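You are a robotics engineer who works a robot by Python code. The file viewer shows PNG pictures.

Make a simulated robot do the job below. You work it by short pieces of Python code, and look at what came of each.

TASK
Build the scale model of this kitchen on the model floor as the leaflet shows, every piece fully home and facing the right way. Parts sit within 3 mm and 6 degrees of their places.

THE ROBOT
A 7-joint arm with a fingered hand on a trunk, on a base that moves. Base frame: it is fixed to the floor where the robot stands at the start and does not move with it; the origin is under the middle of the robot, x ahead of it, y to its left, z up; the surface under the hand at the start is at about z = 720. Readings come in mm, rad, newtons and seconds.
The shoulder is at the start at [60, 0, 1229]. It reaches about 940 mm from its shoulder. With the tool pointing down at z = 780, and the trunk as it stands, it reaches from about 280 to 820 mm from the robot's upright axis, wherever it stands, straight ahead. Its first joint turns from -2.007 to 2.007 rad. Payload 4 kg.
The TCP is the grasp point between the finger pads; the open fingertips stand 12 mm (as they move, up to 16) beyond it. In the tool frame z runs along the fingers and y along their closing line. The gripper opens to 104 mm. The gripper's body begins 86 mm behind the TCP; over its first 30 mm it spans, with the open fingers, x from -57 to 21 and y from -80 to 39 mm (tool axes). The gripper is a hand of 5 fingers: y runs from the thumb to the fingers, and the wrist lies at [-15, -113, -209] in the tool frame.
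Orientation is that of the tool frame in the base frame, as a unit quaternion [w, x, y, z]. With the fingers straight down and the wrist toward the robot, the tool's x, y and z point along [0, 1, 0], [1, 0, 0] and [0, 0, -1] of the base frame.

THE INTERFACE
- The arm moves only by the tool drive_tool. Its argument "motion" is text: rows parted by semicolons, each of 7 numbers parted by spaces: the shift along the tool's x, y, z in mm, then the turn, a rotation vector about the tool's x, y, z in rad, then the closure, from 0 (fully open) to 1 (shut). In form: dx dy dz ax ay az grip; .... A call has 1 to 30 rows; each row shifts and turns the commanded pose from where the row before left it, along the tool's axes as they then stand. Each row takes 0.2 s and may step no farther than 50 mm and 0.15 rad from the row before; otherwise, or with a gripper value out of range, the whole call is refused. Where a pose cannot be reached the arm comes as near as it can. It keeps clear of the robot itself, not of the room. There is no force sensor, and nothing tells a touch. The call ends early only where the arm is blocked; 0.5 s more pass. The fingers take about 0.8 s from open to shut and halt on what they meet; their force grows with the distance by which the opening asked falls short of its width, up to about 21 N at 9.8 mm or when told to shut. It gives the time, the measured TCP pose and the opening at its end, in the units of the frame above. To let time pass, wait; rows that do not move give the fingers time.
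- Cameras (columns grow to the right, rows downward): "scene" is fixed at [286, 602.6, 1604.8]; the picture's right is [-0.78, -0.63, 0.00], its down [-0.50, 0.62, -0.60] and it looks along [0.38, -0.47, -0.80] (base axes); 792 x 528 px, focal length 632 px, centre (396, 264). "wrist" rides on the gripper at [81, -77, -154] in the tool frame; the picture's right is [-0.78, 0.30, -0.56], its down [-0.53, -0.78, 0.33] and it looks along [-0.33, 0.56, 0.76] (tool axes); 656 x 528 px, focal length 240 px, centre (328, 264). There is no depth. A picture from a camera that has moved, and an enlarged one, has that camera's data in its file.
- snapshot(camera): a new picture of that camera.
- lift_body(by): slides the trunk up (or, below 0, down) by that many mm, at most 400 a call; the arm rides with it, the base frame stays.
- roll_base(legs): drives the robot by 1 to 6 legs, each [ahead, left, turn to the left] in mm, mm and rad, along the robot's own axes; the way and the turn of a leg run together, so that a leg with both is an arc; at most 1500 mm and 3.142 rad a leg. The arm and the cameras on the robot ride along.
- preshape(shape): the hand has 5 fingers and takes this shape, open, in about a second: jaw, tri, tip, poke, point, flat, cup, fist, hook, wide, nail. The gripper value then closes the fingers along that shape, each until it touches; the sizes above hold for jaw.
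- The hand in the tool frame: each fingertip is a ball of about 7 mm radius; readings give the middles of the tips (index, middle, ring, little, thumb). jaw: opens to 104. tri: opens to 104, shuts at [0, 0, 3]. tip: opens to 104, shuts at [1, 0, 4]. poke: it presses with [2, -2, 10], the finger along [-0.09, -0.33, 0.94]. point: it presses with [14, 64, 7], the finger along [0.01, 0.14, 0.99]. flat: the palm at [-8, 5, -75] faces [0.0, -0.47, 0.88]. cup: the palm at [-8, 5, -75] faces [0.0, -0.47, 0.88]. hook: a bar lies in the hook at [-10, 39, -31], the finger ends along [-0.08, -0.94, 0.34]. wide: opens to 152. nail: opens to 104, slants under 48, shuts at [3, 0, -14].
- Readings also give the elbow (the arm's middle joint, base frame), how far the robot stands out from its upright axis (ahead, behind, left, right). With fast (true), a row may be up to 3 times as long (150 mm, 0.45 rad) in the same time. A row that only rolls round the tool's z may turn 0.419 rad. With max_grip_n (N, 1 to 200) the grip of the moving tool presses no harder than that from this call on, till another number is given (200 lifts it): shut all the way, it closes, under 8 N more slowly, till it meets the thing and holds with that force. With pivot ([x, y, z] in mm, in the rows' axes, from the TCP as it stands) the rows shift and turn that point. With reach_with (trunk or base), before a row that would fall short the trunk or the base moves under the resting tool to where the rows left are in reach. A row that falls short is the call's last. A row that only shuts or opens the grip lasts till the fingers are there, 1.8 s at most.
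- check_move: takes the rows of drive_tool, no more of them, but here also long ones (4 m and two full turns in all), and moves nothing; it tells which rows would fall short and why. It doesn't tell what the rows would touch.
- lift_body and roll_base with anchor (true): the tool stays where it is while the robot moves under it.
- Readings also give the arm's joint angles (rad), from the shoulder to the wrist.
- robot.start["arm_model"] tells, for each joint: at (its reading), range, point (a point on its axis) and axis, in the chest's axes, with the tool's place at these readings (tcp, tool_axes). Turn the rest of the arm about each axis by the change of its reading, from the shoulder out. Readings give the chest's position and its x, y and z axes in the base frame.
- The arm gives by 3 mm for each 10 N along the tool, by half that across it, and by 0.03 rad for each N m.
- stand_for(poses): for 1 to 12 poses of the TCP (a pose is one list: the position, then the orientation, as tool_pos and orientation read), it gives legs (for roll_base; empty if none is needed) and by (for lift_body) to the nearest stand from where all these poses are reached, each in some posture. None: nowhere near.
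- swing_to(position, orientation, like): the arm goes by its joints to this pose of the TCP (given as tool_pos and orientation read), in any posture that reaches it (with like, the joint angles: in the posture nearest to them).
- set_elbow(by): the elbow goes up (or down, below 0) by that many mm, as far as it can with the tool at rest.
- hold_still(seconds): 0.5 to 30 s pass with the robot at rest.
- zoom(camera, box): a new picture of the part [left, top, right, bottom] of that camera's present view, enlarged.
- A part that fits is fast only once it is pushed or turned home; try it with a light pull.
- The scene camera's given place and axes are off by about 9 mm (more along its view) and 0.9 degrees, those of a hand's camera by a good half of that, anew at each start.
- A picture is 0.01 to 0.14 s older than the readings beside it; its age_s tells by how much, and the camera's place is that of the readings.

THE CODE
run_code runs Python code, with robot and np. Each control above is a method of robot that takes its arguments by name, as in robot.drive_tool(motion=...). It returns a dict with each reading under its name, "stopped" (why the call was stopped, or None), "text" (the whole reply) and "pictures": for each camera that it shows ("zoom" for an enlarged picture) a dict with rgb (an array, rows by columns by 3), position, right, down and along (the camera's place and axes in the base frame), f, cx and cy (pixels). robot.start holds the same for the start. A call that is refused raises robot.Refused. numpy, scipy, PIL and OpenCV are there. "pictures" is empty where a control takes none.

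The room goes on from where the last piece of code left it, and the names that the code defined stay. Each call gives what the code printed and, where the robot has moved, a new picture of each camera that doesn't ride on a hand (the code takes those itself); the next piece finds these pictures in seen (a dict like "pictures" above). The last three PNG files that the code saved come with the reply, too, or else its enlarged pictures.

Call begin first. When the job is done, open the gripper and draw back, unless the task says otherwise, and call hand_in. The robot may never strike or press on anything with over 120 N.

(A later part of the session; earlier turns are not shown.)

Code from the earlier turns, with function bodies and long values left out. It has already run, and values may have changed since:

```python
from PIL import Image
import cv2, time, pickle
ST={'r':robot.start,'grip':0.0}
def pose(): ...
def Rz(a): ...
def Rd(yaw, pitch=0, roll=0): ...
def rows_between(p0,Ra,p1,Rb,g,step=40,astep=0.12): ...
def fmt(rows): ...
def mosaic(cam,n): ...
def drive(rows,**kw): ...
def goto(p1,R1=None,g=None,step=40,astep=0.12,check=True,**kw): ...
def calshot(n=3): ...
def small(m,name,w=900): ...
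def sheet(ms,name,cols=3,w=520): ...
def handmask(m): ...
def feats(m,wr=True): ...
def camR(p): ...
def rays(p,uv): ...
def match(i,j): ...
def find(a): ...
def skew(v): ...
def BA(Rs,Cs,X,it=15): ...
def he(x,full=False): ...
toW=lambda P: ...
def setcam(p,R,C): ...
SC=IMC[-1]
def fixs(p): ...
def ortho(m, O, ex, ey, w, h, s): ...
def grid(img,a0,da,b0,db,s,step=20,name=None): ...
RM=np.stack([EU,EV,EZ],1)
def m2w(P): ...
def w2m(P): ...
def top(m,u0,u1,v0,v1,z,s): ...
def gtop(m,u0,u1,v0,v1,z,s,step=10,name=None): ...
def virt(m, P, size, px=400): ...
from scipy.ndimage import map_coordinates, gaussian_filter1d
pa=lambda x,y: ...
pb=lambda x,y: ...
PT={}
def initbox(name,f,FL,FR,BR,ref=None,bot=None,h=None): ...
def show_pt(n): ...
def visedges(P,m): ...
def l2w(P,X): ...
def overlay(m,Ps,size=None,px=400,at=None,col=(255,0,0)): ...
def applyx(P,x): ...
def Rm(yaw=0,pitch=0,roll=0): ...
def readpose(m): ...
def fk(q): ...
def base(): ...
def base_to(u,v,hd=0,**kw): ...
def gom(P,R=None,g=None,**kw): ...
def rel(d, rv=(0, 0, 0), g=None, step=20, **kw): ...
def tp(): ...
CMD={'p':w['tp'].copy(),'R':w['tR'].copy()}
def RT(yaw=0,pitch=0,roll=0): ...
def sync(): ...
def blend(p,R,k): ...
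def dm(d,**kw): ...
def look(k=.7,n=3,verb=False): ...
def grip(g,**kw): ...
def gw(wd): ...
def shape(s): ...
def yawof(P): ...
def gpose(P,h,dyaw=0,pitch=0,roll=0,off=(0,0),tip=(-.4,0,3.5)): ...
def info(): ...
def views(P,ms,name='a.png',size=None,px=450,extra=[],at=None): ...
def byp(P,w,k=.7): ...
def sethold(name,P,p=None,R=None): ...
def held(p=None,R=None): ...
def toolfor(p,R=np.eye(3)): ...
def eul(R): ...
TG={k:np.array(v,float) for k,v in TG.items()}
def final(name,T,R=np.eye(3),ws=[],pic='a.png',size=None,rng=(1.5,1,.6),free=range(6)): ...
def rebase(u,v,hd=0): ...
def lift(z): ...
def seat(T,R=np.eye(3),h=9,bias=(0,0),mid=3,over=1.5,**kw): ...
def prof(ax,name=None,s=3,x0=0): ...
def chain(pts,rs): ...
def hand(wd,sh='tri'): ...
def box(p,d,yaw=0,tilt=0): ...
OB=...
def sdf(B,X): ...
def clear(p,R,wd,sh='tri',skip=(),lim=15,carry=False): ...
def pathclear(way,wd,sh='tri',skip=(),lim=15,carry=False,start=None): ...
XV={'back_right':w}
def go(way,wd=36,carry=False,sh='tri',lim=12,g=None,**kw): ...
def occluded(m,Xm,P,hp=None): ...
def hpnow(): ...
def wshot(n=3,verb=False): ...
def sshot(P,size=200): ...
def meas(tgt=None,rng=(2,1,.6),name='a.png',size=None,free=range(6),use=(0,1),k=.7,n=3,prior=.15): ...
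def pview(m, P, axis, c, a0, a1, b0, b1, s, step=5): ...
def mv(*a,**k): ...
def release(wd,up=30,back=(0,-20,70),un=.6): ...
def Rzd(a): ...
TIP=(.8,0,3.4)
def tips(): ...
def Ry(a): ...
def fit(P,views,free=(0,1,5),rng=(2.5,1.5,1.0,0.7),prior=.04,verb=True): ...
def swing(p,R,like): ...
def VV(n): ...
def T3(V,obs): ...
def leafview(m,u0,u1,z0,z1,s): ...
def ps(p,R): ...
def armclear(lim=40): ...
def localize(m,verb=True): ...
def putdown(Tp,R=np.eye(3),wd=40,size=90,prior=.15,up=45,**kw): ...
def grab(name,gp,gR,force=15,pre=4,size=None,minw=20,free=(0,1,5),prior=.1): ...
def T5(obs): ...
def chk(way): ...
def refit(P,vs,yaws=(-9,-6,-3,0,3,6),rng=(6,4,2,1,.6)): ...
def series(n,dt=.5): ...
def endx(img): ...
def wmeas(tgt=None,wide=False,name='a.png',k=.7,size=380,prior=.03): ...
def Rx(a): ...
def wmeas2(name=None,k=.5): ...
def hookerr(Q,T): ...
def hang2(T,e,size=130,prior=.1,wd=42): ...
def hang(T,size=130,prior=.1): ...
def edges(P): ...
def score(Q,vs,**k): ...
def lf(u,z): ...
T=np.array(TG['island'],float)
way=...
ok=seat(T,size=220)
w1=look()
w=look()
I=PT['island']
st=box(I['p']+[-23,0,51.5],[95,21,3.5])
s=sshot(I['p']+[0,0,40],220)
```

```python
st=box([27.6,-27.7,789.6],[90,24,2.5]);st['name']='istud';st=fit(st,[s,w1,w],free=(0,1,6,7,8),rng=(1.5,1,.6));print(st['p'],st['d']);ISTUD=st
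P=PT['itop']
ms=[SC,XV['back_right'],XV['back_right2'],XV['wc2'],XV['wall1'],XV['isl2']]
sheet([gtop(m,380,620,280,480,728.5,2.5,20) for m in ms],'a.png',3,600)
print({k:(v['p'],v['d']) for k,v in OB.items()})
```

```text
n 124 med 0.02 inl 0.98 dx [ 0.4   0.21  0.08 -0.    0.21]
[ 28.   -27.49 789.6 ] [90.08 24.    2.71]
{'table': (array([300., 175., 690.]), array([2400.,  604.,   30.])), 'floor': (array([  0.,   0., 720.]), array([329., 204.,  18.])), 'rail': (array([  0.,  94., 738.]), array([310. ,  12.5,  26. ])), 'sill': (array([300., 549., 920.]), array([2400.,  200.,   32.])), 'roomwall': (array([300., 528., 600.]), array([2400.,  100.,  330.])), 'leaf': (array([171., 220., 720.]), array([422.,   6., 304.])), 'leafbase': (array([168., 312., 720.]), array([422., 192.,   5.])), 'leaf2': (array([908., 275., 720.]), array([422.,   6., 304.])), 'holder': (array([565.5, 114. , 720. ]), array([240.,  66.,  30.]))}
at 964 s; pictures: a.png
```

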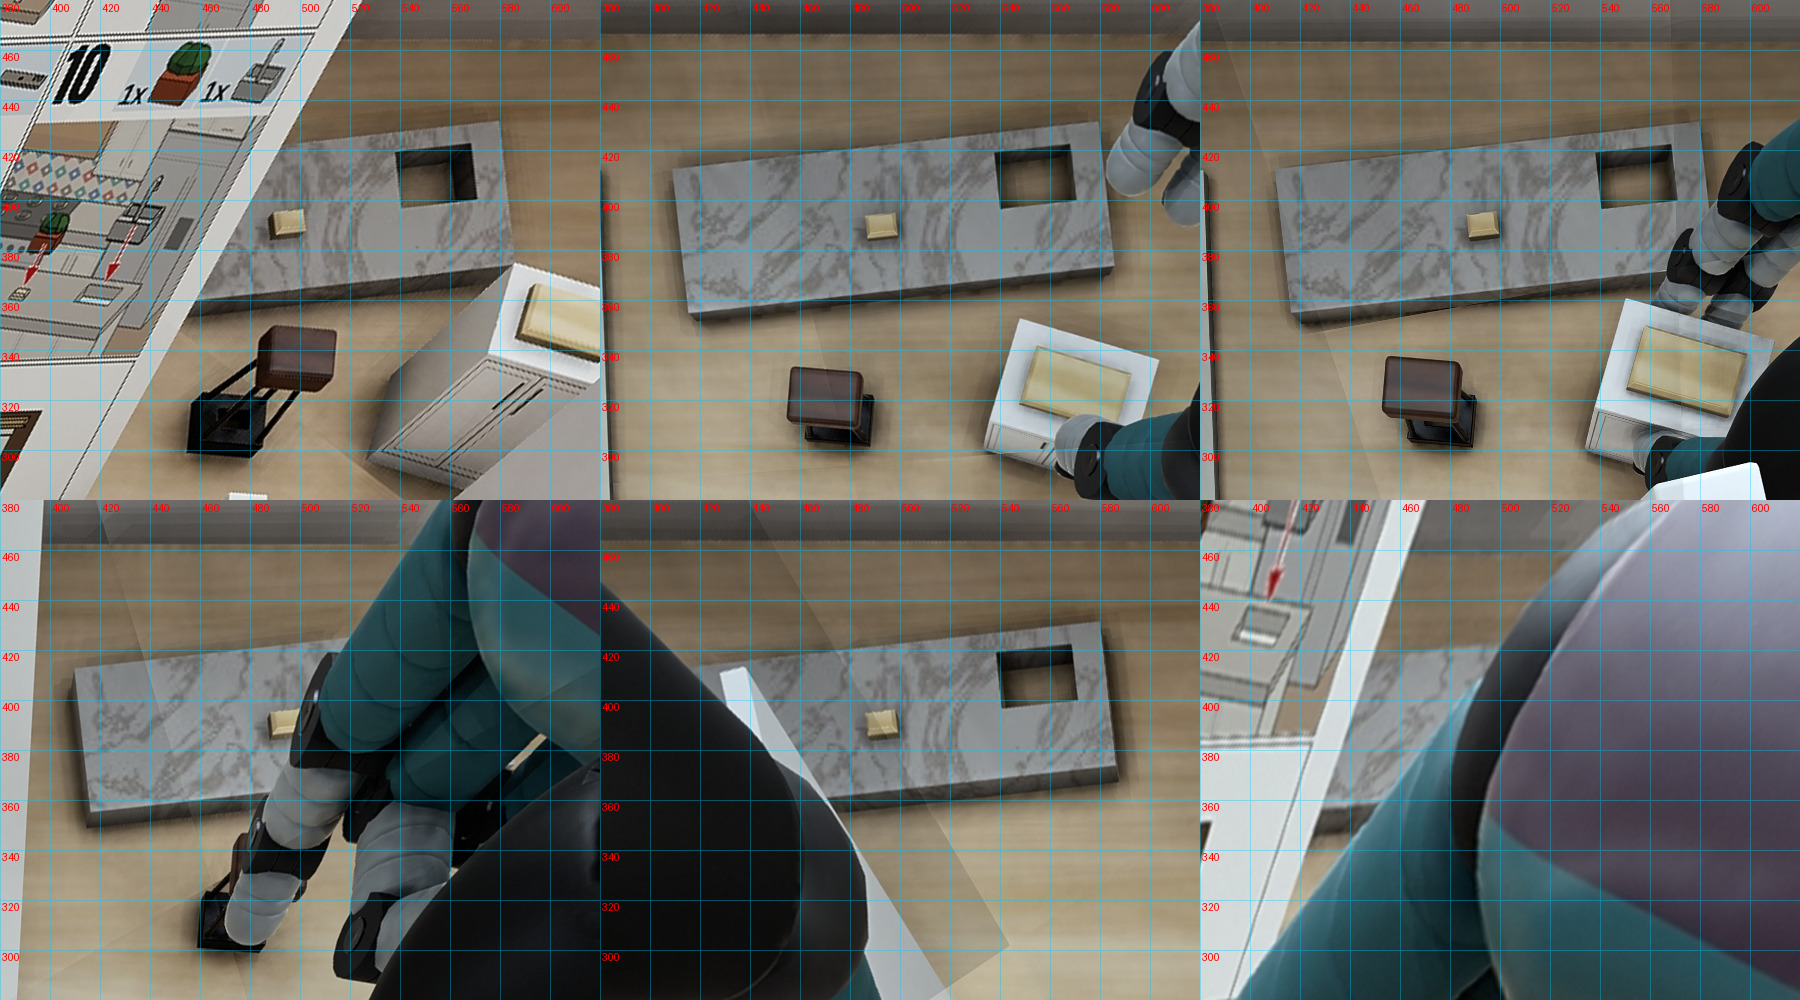

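```python
P=box([497.4,393.2,720],[171,58,8.5],6.3);P['name']='itop'
vs=[SC,XV['back_right'],XV['back_right2'],XV['wc2'],XV['wall1']]
P=fit(P,vs,free=(0,1,5,6,7,8),rng=(2,1,.6));print(P['p'],P['d'],yawof(P));PT['itop']=P
views(P,vs[:4],'a.png',200,450)
for n in('drawers','top1','range','cook','doors','top2','island'): print(n,PT[n]['p'],PT[n]['d'])
print(PT['stool3'],PT['stool2'])
```

```text
n 196 med 0.10 inl 0.80 dx [ 0.53 -0.18  0.08 -0.51  0.03  0.18]
[497.93 393.02 720.  ] [170.49  58.03   8.68] 6.383181580181424
drawers [-64.54  62.37 738.05] [49.  36.  51.5]
top1 [-65.06  62.56 790.26] [49.  36.   8.4]
range [ -4.98  62.34 737.95] [69.  36.  51.5]
cook [ -4.87  62.55 790.02] [69.  36.   8.4]
doors [ 55.61  62.9  737.81] [49.  36.  51.5]
top2 [ 55.43  62.79 790.13] [49.  36.   8.6]
island [ 53.   -27.74 738.11] [167.   43.   51.5]
{'p': array([477., 315., 720.]), 'd': array([26., 20.,  6.]), 'R': array([[ 1.  ,  0.07,  0.  ],
       [-0.07,  1.  ,  0.  ],
       [ 0.  ,  0.  ,  1.  ]]), 'name': 'stool3', 'x': [((0, 0, 32), (26, 20, 7))], 'skip': {12, 13, 14, 15, 16, 17, 18, 19, 20, 21, 22, 23}} {'p': array([334.32,  25.92, 720.  ]), 'd': array([26., 20.,  6.]), 'R': array([[ 0., -1.,  0.],
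       [ 1.,  0.,  0.],
       [ 0.,  0.,  1.]]), 'name': 'stool2', 'x': [((0, 0, 32), (26, 20, 7))], 'skip': {12, 13, 14, 15, 16, 17, 18, 19, 20, 21, 22, 23}}
at 964 s; pictures: a.png
```

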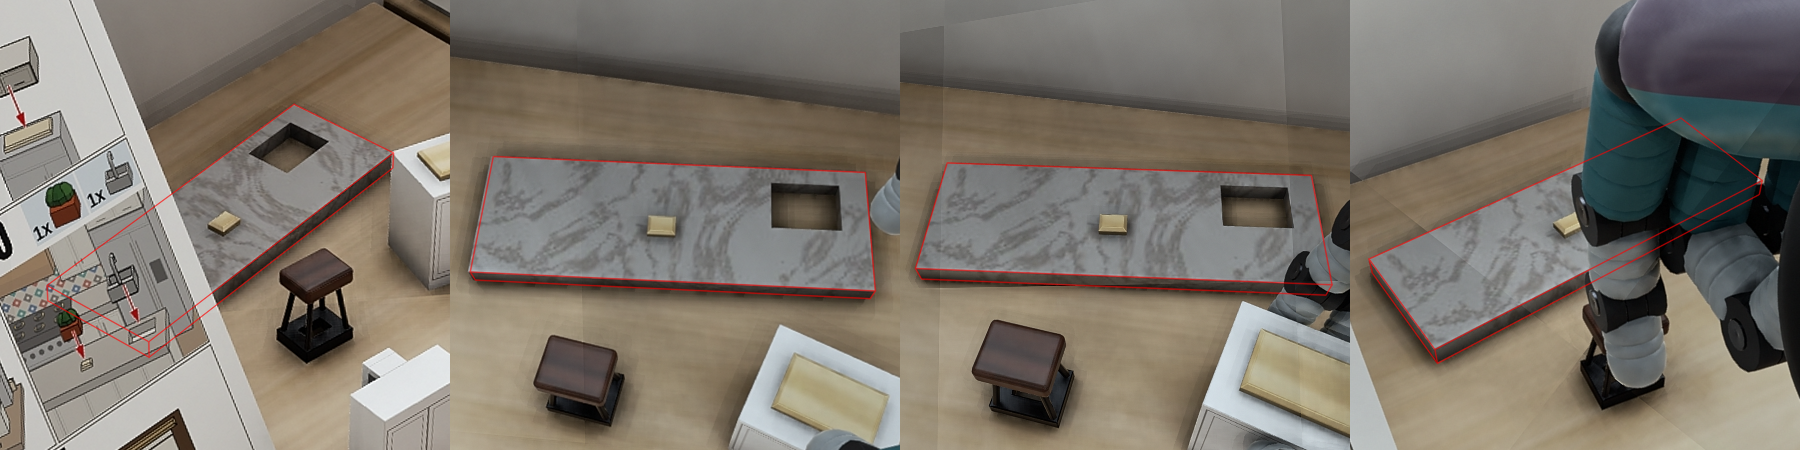

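```python
go([([430,90,880],RT(0,0,0))],wd=54);w=look(n=4);XV['leaf4']=w
sl=np.array([0,.58,1])/np.hypot(.58,1)
def leafimg(m,u0,u1,z0,z1,s):
    L=(z1-z0)/sl[2];return ortho(m,lf(u0,z1),RM@np.array([1.,0,0]),-RM@sl,u1-u0,L,s)
img=leafimg(w,220,385,722,830,9);Image.fromarray(img).save('a.png');print(img.shape)
img2=leafimg(w,280,385,810,900,9);Image.fromarray(img2).save('b.png')
```

```text
(1123, 1485, 3)
at 967 s; pictures: scene, a.png, b.png
```

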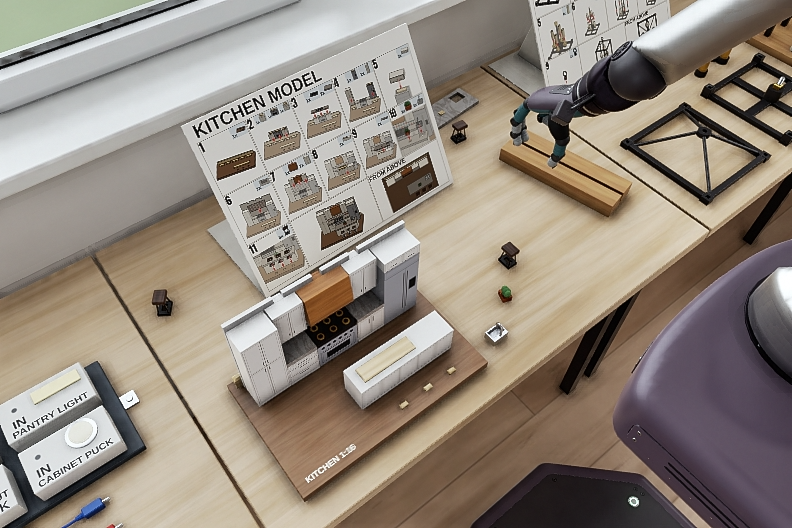

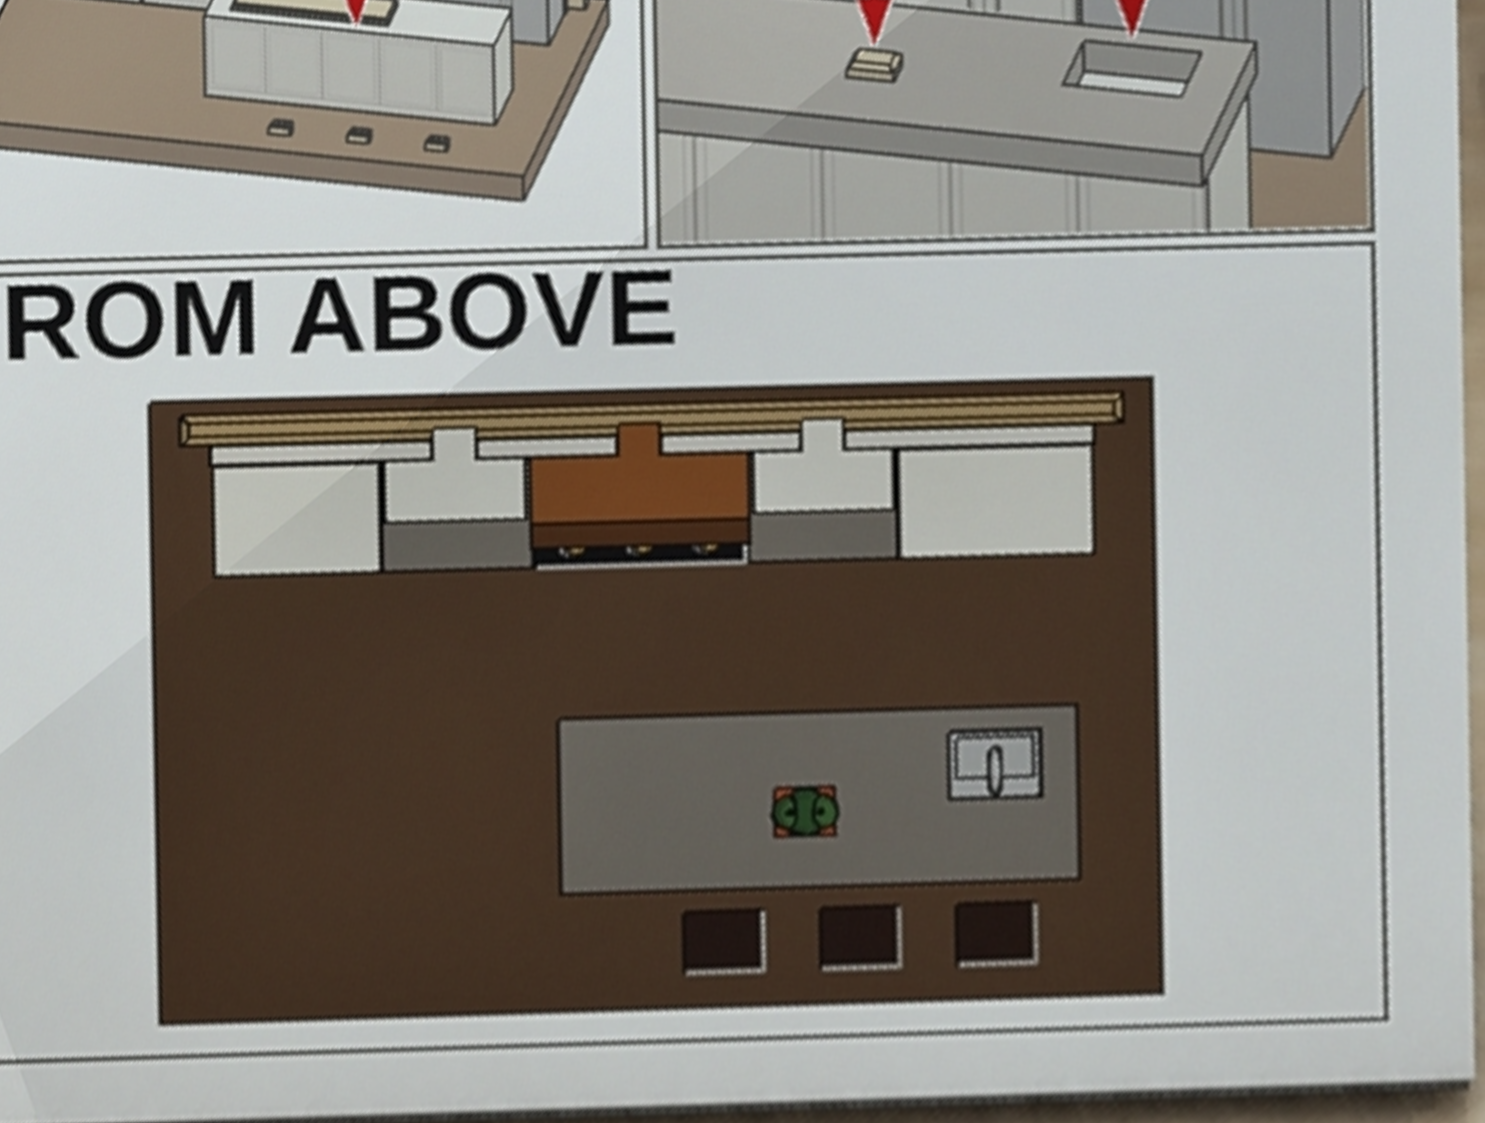

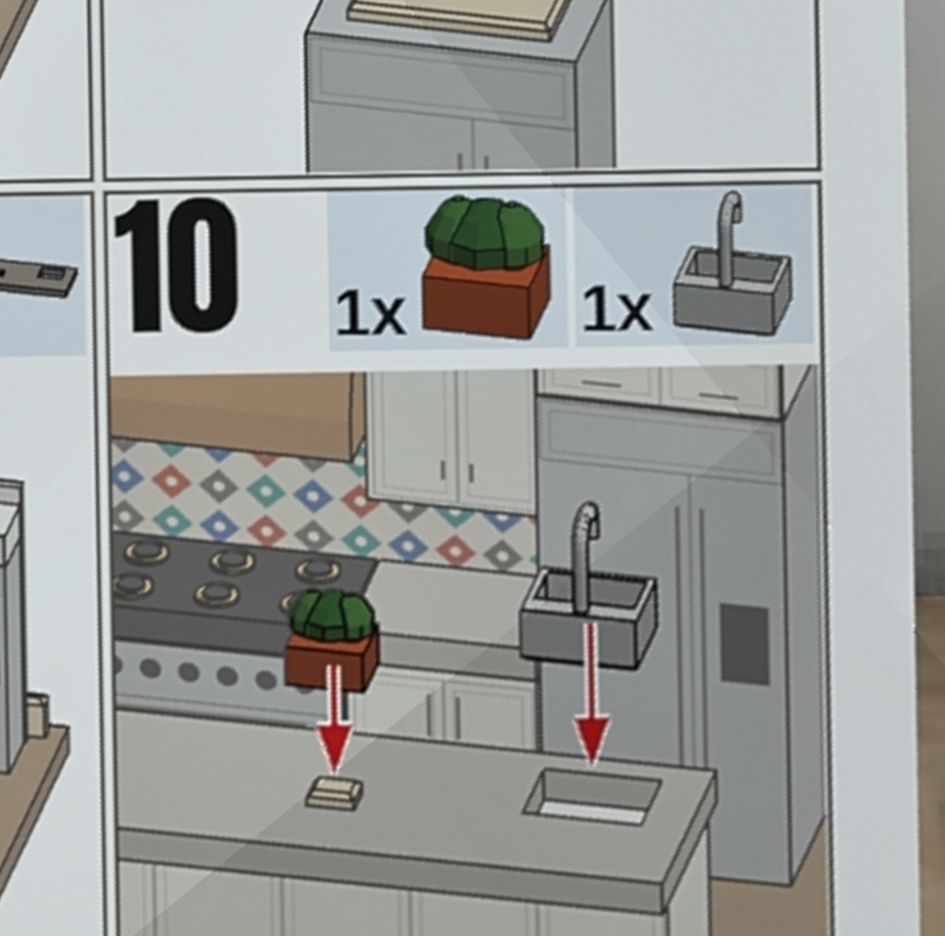

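```python
src=np.float32([[150,403],[1153,378],[1163,993],[160,1024]]);dst=np.float32([[-164.5,102],[164.5,102],[164.5,-102],[-164.5,-102]])
H=cv2.getPerspectiveTransform(src,dst)
print(cv2.perspectiveTransform(np.float32([[[559,720],[1077,705],[1080,878],[561,894],[805,811],[995,763],[722,940],[858,936],[993,932]]]),H)[0])
S_=5;A=np.array([[S_,0,175*S_],[0,-S_,110*S_],[0,0,1.]])
R_=cv2.warpPerspective(img,A@H,(350*S_,220*S_),flags=cv2.INTER_CUBIC)
grid(R_,-175,1,110,-1,S_,20,'a.png')
g=R_.astype(float).mean(2)
def mins(pr,x0,sg):
    pr=gaussian_filter1d(pr,1.5);d2=gaussian_filter1d(pr,2,order=2);k=[i for i in range(1,len(pr)-1) if pr[i]<pr[i-1] and pr[i]<=pr[i+1] and d2[i]>.25]
    return [round(x0+sg*i/S_,1) for i in k]
U=lambda u:int((u+175)*S_);V=lambda v:int((110-v)*S_)
print('row island',mins(g[V(-50):V(-58)].mean(0),-175,1))
print('row cabs',mins(g[V(56):V(48)].mean(0),-175,1))
print('row stools',mins(g[V(-75):V(-85)].mean(0),-175,1))
for u in(-20,20,65,100,110): print('col',u,mins(g[:,U(u-4):U(u+4)].mean(1),110,-1))
```

```text
[[-32.84  -5.87]
 [137.6   -5.72]
 [137.66 -63.06]
 [-33.11 -63.24]
 [ 47.36 -38.22]
 [110.21 -24.15]
 [ 19.41 -80.01]
 [ 64.13 -80.04]
 [108.64 -80.07]]
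row island [-164.2, -33.6, 137.6, 163.4]
row cabs [-164.4, -145.0, -90.0, -40.6, -33.2, -28.6, -23.0, -11.2, -6.8, 14.8, 26.8, 30.2, 79.2, 144.4, 163.4]
row stools [-164.0, 7.2, 30.8, 34.8, 52.0, 75.4, 79.8, 96.8, 120.4, 124.8, 163.4]
col -20 [101.8, 98.2, 94.8, 90.6, 87.6, 84.4, 80.8, 58.8, 50.2, 47.0, 42.6, -5.2, -63.6, -101.0]
col 20 [101.6, 98.2, 94.8, 90.6, 87.6, 84.4, 80.6, 58.8, 51.2, 47.0, 42.6, -5.2, -63.6, -70.8, -88.0, -92.6, -101.0]
col 65 [101.6, 98.2, 94.8, 90.6, 87.6, 84.2, 81.2, 60.4, 44.2, -5.2, -63.6, -70.8, -87.8, -92.6, -101.0]
col 100 [101.6, 98.2, 94.8, 90.6, 87.6, 84.2, 80.8, 43.8, -5.2, -13.2, -15.4, -19.0, -22.6, -28.6, -32.0, -35.6, -63.6, -71.0, -87.8, -92.8, -101.0]
col 110 [101.6, 98.2, 94.8, 90.6, 87.6, 84.2, 80.8, 43.8, -5.0, -13.2, -15.2, -20.0, -25.4, -28.8, -32.6, -35.6, -63.6, -70.8, -87.8, -92.6, -101.0]
at 967 s; pictures: a.png
```

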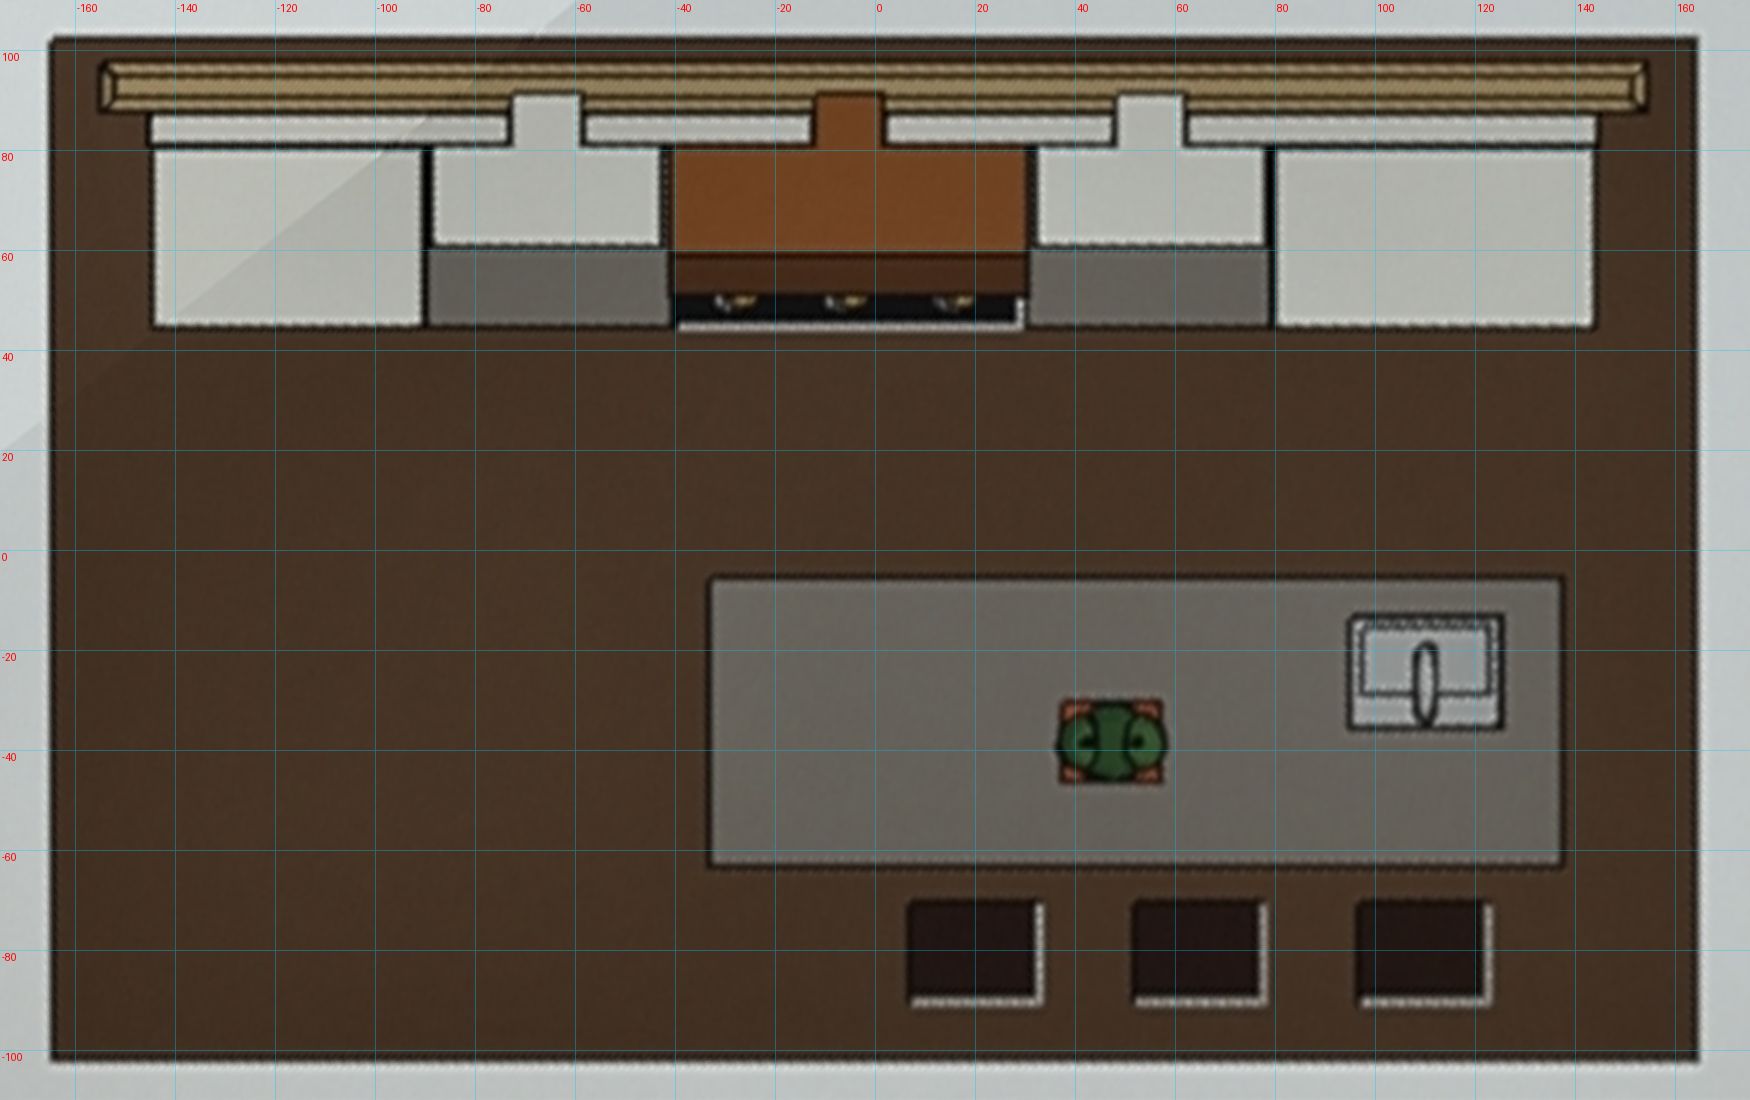

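```python
TG['itop']=np.array([52.9,-34.7,789.6])
P=PT['itop'];P['d']=np.array([171,58,8.5])
S3=dict(PT['stool3']);S3['p']=np.array([476.,312,720]);S3=fit(S3,[SC,XV['back_right'],XV['back_right2']],free=(0,1,5),rng=(3,1.5,.8));print(S3['p'],yawof(S3));PT['stool3']=S3
views(S3,[SC,XV['back_right'],XV['back_right2']],'a.png',70,350,at=S3['p']+[0,0,20])
for off in(0,3,6):
    gp,gR=gpose(P,7.2,pitch=-1.3,off=(off,0));print(gp,clear(gp,gR,58,skip=('itop','table'),lim=30),clear(gp,gR,68,skip=('itop','table'),lim=30),clear(gp+[0,0,50],gR,68,skip=('itop','table'),lim=30))
mv([430,20,930],RT(0,0,0));rebase(380,-425);info()
gp,gR=gpose(P,7.2,pitch=-1.3);Pt=dict(P);Pt['p']=TG['itop'];Pt['R']=np.eye(3);tp_,tR_=gpose(Pt,7.2,pitch=-1.3)
print(robot.stand_for(poses=[ps(gp,gR),ps(gp+[0,0,60],gR),ps(tp_,tR_)])['text'][:300])
```

```text
n 62 med 0.23 inl 0.58 dx [-0.29  2.13 -0.79]
[475.71 314.13 720.  ] -4.786418448762571
[497.55 392.9  730.7 ] [(15.8, 'stool3', 'thumb'), (21.7, 'roomwall', 'middle'), (25.9, 'leaf', 'cam')] [(12.8, 'stool3', 'thumb'), (18.9, 'roomwall', 'middle'), (25.9, 'leaf', 'cam')] [(18.9, 'roomwall', 'middle'), (28.6, 'stool3', 'thumb')]
[500.53 393.23 730.7 ] [(17.5, 'stool3', 'thumb'), (21.4, 'roomwall', 'middle'), (28.5, 'leaf', 'cam')] [(14.8, 'stool3', 'thumb'), (18.5, 'roomwall', 'middle'), (28.5, 'leaf', 'cam')] [(18.5, 'roomwall', 'middle'), (30.0, 'stool3', 'thumb')]
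[503.51 393.57 730.7 ] [(19.5, 'stool3', 'thumb'), (21.1, 'roomwall', 'middle')] [(16.9, 'stool3', 'thumb'), (18.2, 'roomwall', 'middle')] [(18.2, 'roomwall', 'middle')]
base [ 374.2 -426.3    0.2]
tp [580.92  41.46 930.4 ] q [1.206, 0.963, 0.663, 2.004, 0.258, -0.157, -1.175] elbow [ 645.44 -260.23 1430.9 ] chest z 1231.6 w 54.2
legs: [[150.0, 0.0, 0.0]]
by: -100.0
at 970 s; pictures: scene, a.png
```

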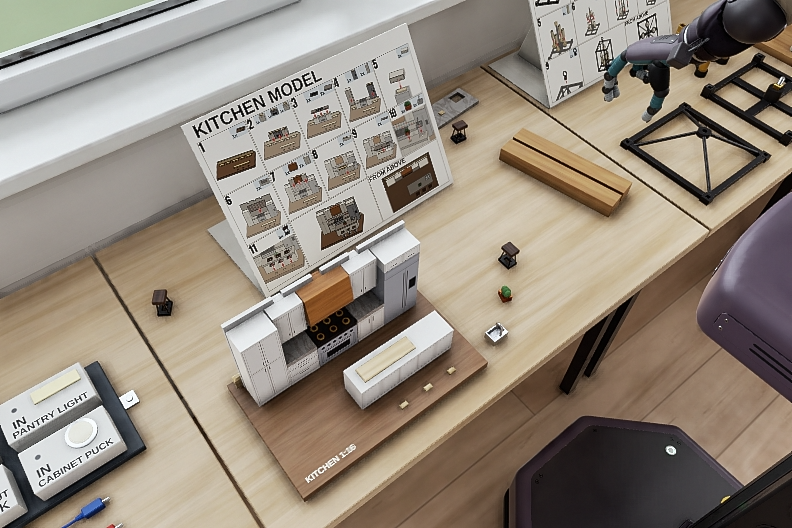

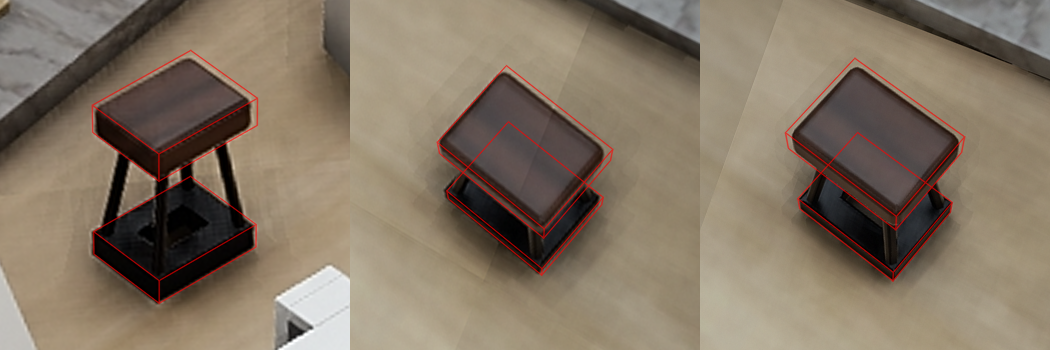

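```python
lift(1100);info();print({k:v for k,v in ST['r'].items() if 'stand' in k})
chk([([520,200,860],gR),(gp+[0,0,70],gR),(gp,gR)])
chk([(tp_+[150,0,40],tR_),(tp_,tR_)])
Image.new('RGB',(8,8)).save('a.png')
```

```text
tp [579.42  41.72 930.8 ] q [1.215, 0.539, 0.684, 2.035, 0.375, 0.164, -1.049] elbow [ 543.37 -304.37 1399.8 ] chest z 1099.4 w 54.2
{'stands out': [534.0, 276.0, 276.0, 276.0]}
5 every row is in reach

5 every row is in reach
at 972 s; pictures: scene, a.png
```

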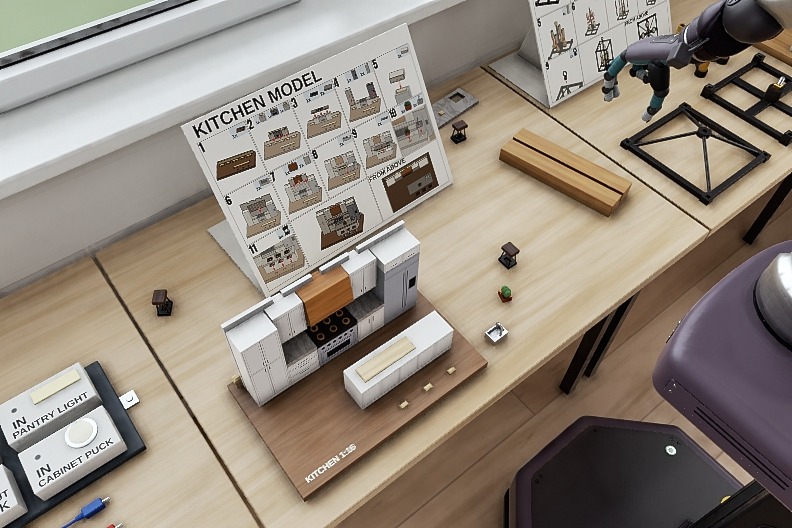

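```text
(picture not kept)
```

```python
print(PT['stool1'],TIP)
shape('tip');grip(gw(36));S3=PT['stool3'];gp,gR=gpose(S3,34.8,tip=TIP)
print(clear(gp,gR,36,'tip',skip=('stool3',),lim=30))
go([([520,200,860],gR),(gp+[0,0,45],gR)],sh='tip');info();armclear()
w=look();s=sshot(S3['p']+[0,0,20],150);XV['st3']=w
Bs=box(S3['p'],[26,20,6],yawof(S3));Bs['name']='stool3';Bs=fit(Bs,[s,w,XV['back_right'],XV['back_right2']],free=(0,1,5,6,7,8),rng=(1.5,1,.5));print(Bs['p'],Bs['d'],yawof(Bs))
Se=box(Bs['p']+[0,0,32],[25,19,6.5],yawof(Bs));Se['name']='stool3';Se=fit(Se,[s,w,XV['back_right'],XV['back_right2']],free=(2,6,7,8),rng=(1.5,1,.5));print(Se['p'],Se['d'])
views(Bs,[s,w],'a.png',70,500,extra=[Se],at=S3['p']+[0,0,20])
```

```text
{'p': array([-175.35,  292.18,  720.  ]), 'd': array([26., 20.,  6.]), 'R': array([[ 0.56, -0.83,  0.  ],
       [ 0.83,  0.56,  0.  ],
       [ 0.  ,  0.  ,  1.  ]]), 'name': 'stool1', 'x': [((0, 0, 32), (26, 20, 7))], 'skip': {12, 13, 14, 15, 16, 17, 18, 19, 20, 21, 22, 23}} (0.8, 0, 3.4)
  width 35.5 [[-0.3, 24.1, 3.7], [-9.1, -3.6, -47.1], [-0.5, -24.9, 2.6]]
[(27.1, 'itop', 'index'), (27.2, 'table', 'index')]
tp [474.68 312.86 804.2 ] q [0.152, 1.126, -0.061, 1.189, 0.492, 0.206, -0.522] elbow [ 425.8   -51.57 1246.3 ] chest z 1099.4 w 36.0
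  forearm []
  n 82 med 0.14 inl 0.65 dx [ 0.08  0.1   0.1  -0.01 -0.05 -0.11]
[475.8  314.23 720.  ] [25.99 19.95  5.89] -4.6882754873503405
  n 95 med 0.12 inl 0.75 dx [-0.8  -0.16 -0.18  0.39]
[475.8  314.23 751.2 ] [24.84 18.82  6.89]
at 979 s; pictures: scene, a.png
```

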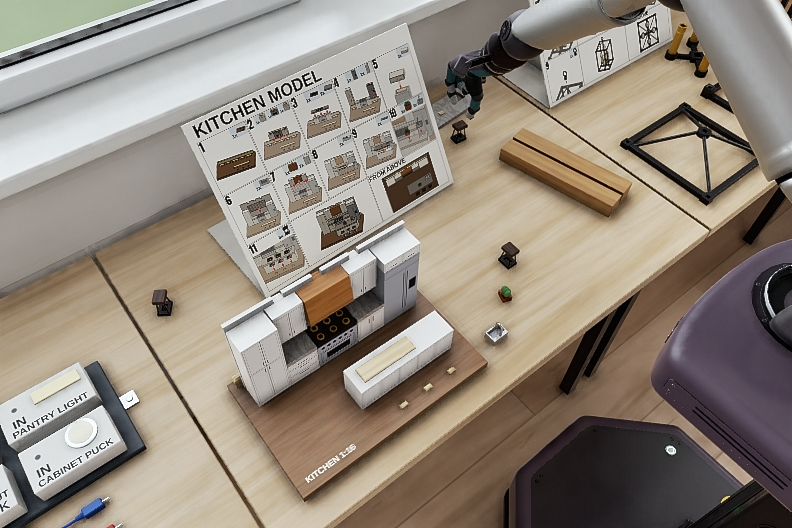

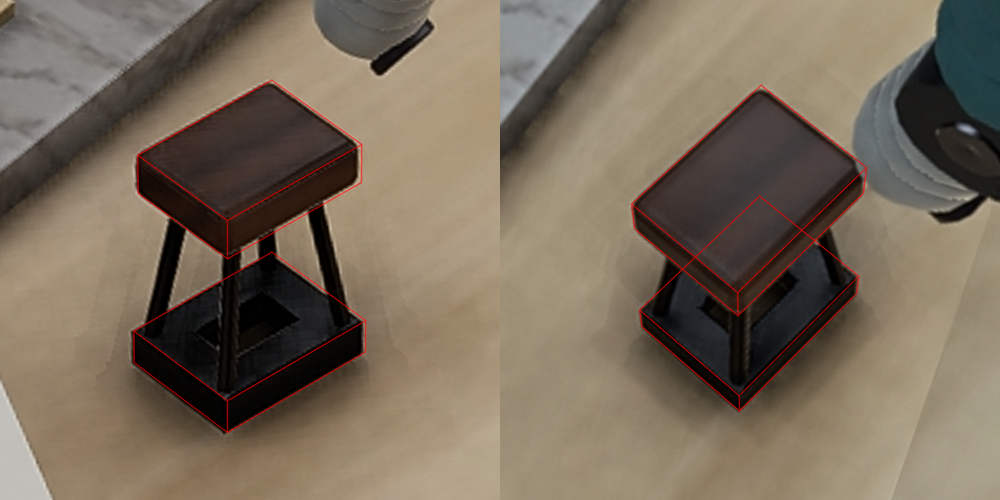

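```python
for n in('stool1','stool2','stool3'):
    PT[n]['x']=[((0,0,31.2),(24.8,18.8,6.9))];PT[n]['skip']=set()
S3=PT['stool3'];S3['p']=Bs['p'].copy();S3['R']=Bs['R'].copy()
gp,gR=gpose(S3,34.5,tip=TIP);grab('stool3',gp,gR,force=6,size=90,minw=12,prior=.2)
dm([0,0,8],step=3);dm([0,0,22],step=8);Q=meas(size=90,name='b.png',prior=.2);tips()
```

```text
n 42 med 0.07 inl 0.90 dx [ 0.23 -0.26]
  off [0.88 0.27 4.05]
  width 15.7 [[1.3, 14.0, 3.7], [-8.7, -3.7, -52.2], [-0.5, -16.3, 3.3]]
  n 32 med 0.10 inl 0.84 dx [0.46 0.4  0.46]
  tips in part [[0.2, 14.0, 32.8], [1.7, -16.3, 33.1]]
  n 74 med 0.14 inl 0.65 dx [ 0.3  -0.41 -1.21 -2.23  0.37  0.83]
  part [475.52 313.3  750.36] rot [-2.4  -0.17 -2.84] 
  tips in part [[-0.0, 13.2, 34.5], [1.0, -17.2, 33.7]]
at 985 s; pictures: scene, a.png, b.png
```

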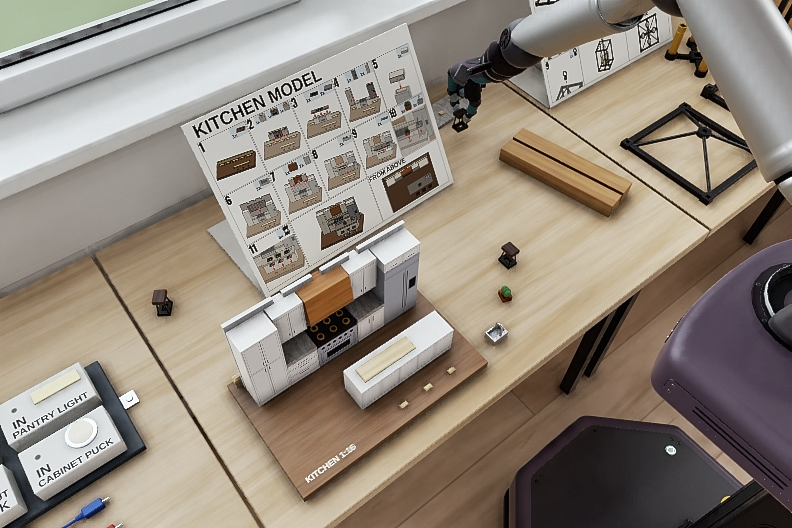

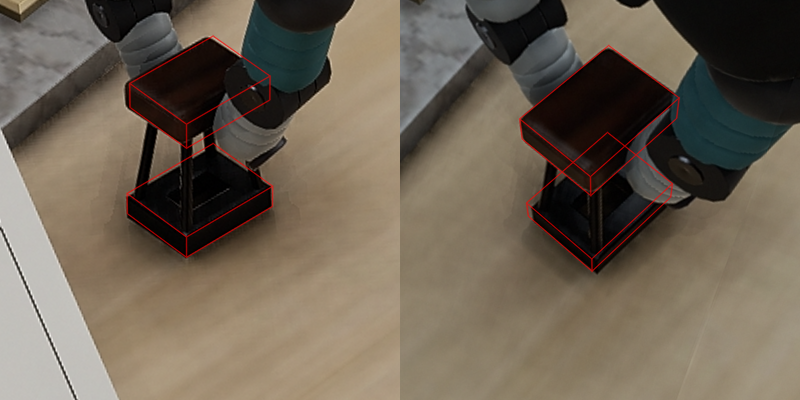

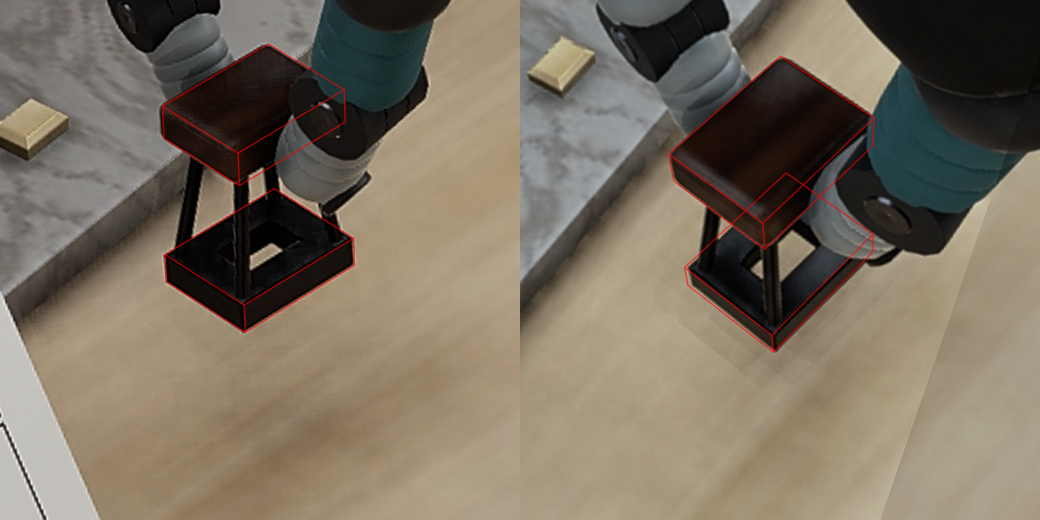

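```python
Tp=np.array([455.,-50,720])
go([toolfor([476,290,775]),toolfor([465,100,775]),toolfor(Tp+[0,0,30])],wd=16,carry=True,sh='tip',step=20);info()
Q=meas(Tp,size=90,name=None,prior=.2)
putdown(Tp,wd=36,size=90,prior=.2);print(PT['stool3']['p'])
```

```text
tp [456.31 -51.78 787.9 ] q [1.051, 0.949, 0.562, 2.449, -0.037, -0.695, -0.754] elbow [ 620.57 -223.05 1304.4 ] chest z 1098.3 w 16.4
  n 83 med 0.10 inl 0.84 dx [-0.38 -0.51  0.77  0.61 -0.41 -2.89]
  part [454.35 -50.8  751.63] rot [ 0.67 -0.26 -2.78] err [-0.65 -0.8  31.63]
  n 82 med 0.09 inl 0.85 dx [ 1.01 -0.02  0.19  0.33 -0.74  1.74]
  part [456.49 -49.61 725.34] rot [ 0.29 -0.88  1.84] err [1.49 0.39 5.34]
  n 80 med 0.07 inl 0.84 dx [-0.1  -0.08  0.14 -0.05  0.2   0.49]
  part [456.95 -50.35 719.73] rot [-0.09 -0.05  0.49] err [ 1.95 -0.35 -0.27]
[456.95 -50.35 720.  ]
at 998 s; pictures: scene, a.png
```

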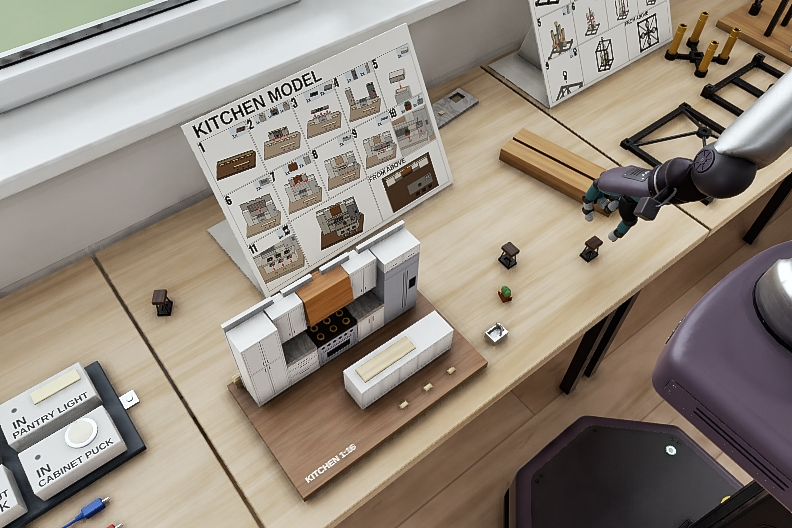

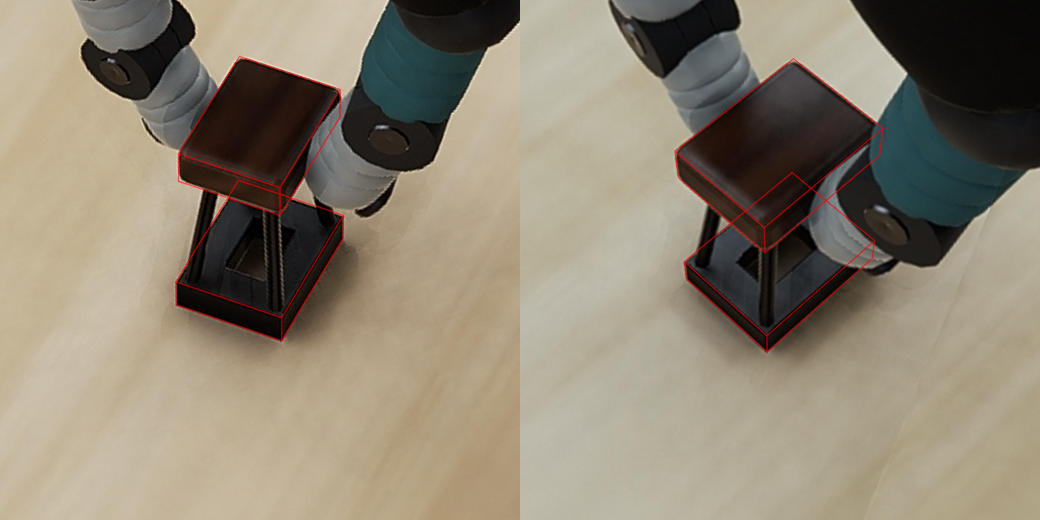

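```python
dm([0,30,30]);shape('tri');grip(gw(68));P=PT['itop'];gp,gR=gpose(P,7.2,pitch=-1.3,off=(-2,0))
go([([500,200,830],gR),(gp+[0,0,25],gR)],wd=68,lim=20);info();armclear()
w=look();s=sshot(P['p'],220);P=fit(P,[s,w,XV['back_right'],XV['back_right2']],free=(0,1,5));PT['itop']=P;XV['itop1']=w
gp,gR=gpose(P,7.2,pitch=-1.3,off=(-2,0));mv(gp+[0,0,4],gR,step=8)
def tipsm(w): return (np.array([ST['r']['fingertips'][i] for i in(0,1,4)])@w['tR'].T+w['tp'])
w=wshot();Q=fit(P,[w],free=(0,1,2,3,4,5),prior=.1);print(w['tp']-CMD['p'],tipsm(w),(tipsm(w)-Q['p'])@Q['R']);s=sshot(P['p'],220);views(P,[s,w],'a.png',200,600)
```

```text
width 68.5 [[9.2, 42.4, 3.3], [-8.9, 40.4, 4.2], [-0.1, -41.0, 2.8]]
  leg 1 [(18.9, 'itop', 'thumb'), (19.1, 'roomwall', 'middle')]
tp [496.52 394.1  757.6 ] q [0.276, 1.496, 0.155, 0.562, 0.222, 0.473, -0.586] elbow [ 471.71  -30.44 1126.9 ] chest z 1101.1 w 68.9
  forearm []
  n 154 med 0.11 inl 0.80 dx [-0.21  0.01  0.02]
  n 31 med 0.03 inl 1.00 dx [ 0.66 -0.43 -0.48 -0.62 -0.03  0.02]
[ 0.8  -1.71 -1.79] [[482.07 430.33 730.1 ]
 [500.47 432.21 729.6 ]
 [500.66 349.92 728.39]] [[-12.    39.25  11.  ]
 [  6.5   39.06  10.51]
 [ -2.51 -42.71   8.41]]
at 1007 s; pictures: scene, a.png
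```

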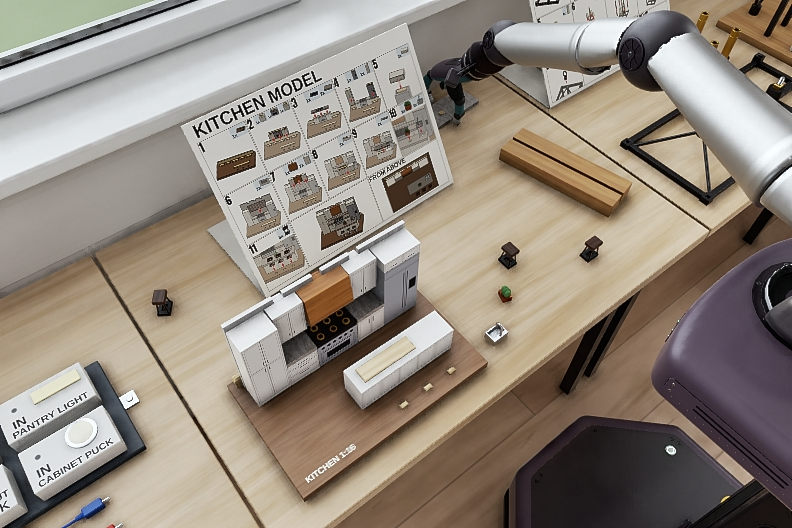

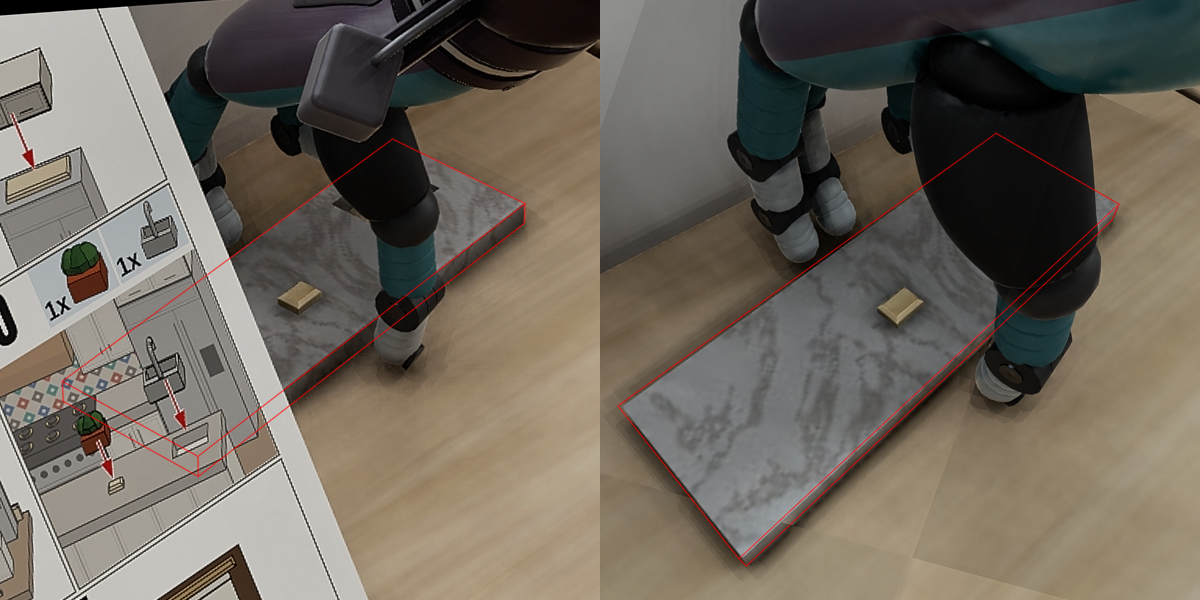

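```python
blend(w['tp'],w['tR'],.9);gp,gR=gpose(P,7.2,pitch=-.9,off=(-2,0))
mv(gp+[0,0,1.5],gR,g=gw(64),step=2);w=wshot();print(w['tp']-CMD['p'],(tipsm(w)-P['p'])@P['R'])
blend(w['tp'],w['tR'],.6);mv(gp+[0,0,-.6],gR,step=1);w=wshot();print(w['tp']-CMD['p'],(tipsm(w)-P['p'])@P['R']);info()
s=sshot(P['p'],220);views(P,[s,w],'a.png',110,600)
```

```text
[-0.3  -0.28  1.3 ] [[-12.01  38.39  10.28]
 [  6.29  37.68  10.36]
 [ -2.74 -39.02   9.51]]
[ 0.63 -0.43  2.07] [[-11.08  38.09   8.39]
 [  7.92  38.67   8.53]
 [ -2.65 -40.53   9.33]]
tp [495.66 392.97 731.  ] q [0.265, 1.573, 0.147, 0.475, 0.216, 0.494, -0.576] elbow [ 467.85  -27.67 1103.1 ] chest z 1101.1 w 64.3
at 1009 s; pictures: scene, a.png
```

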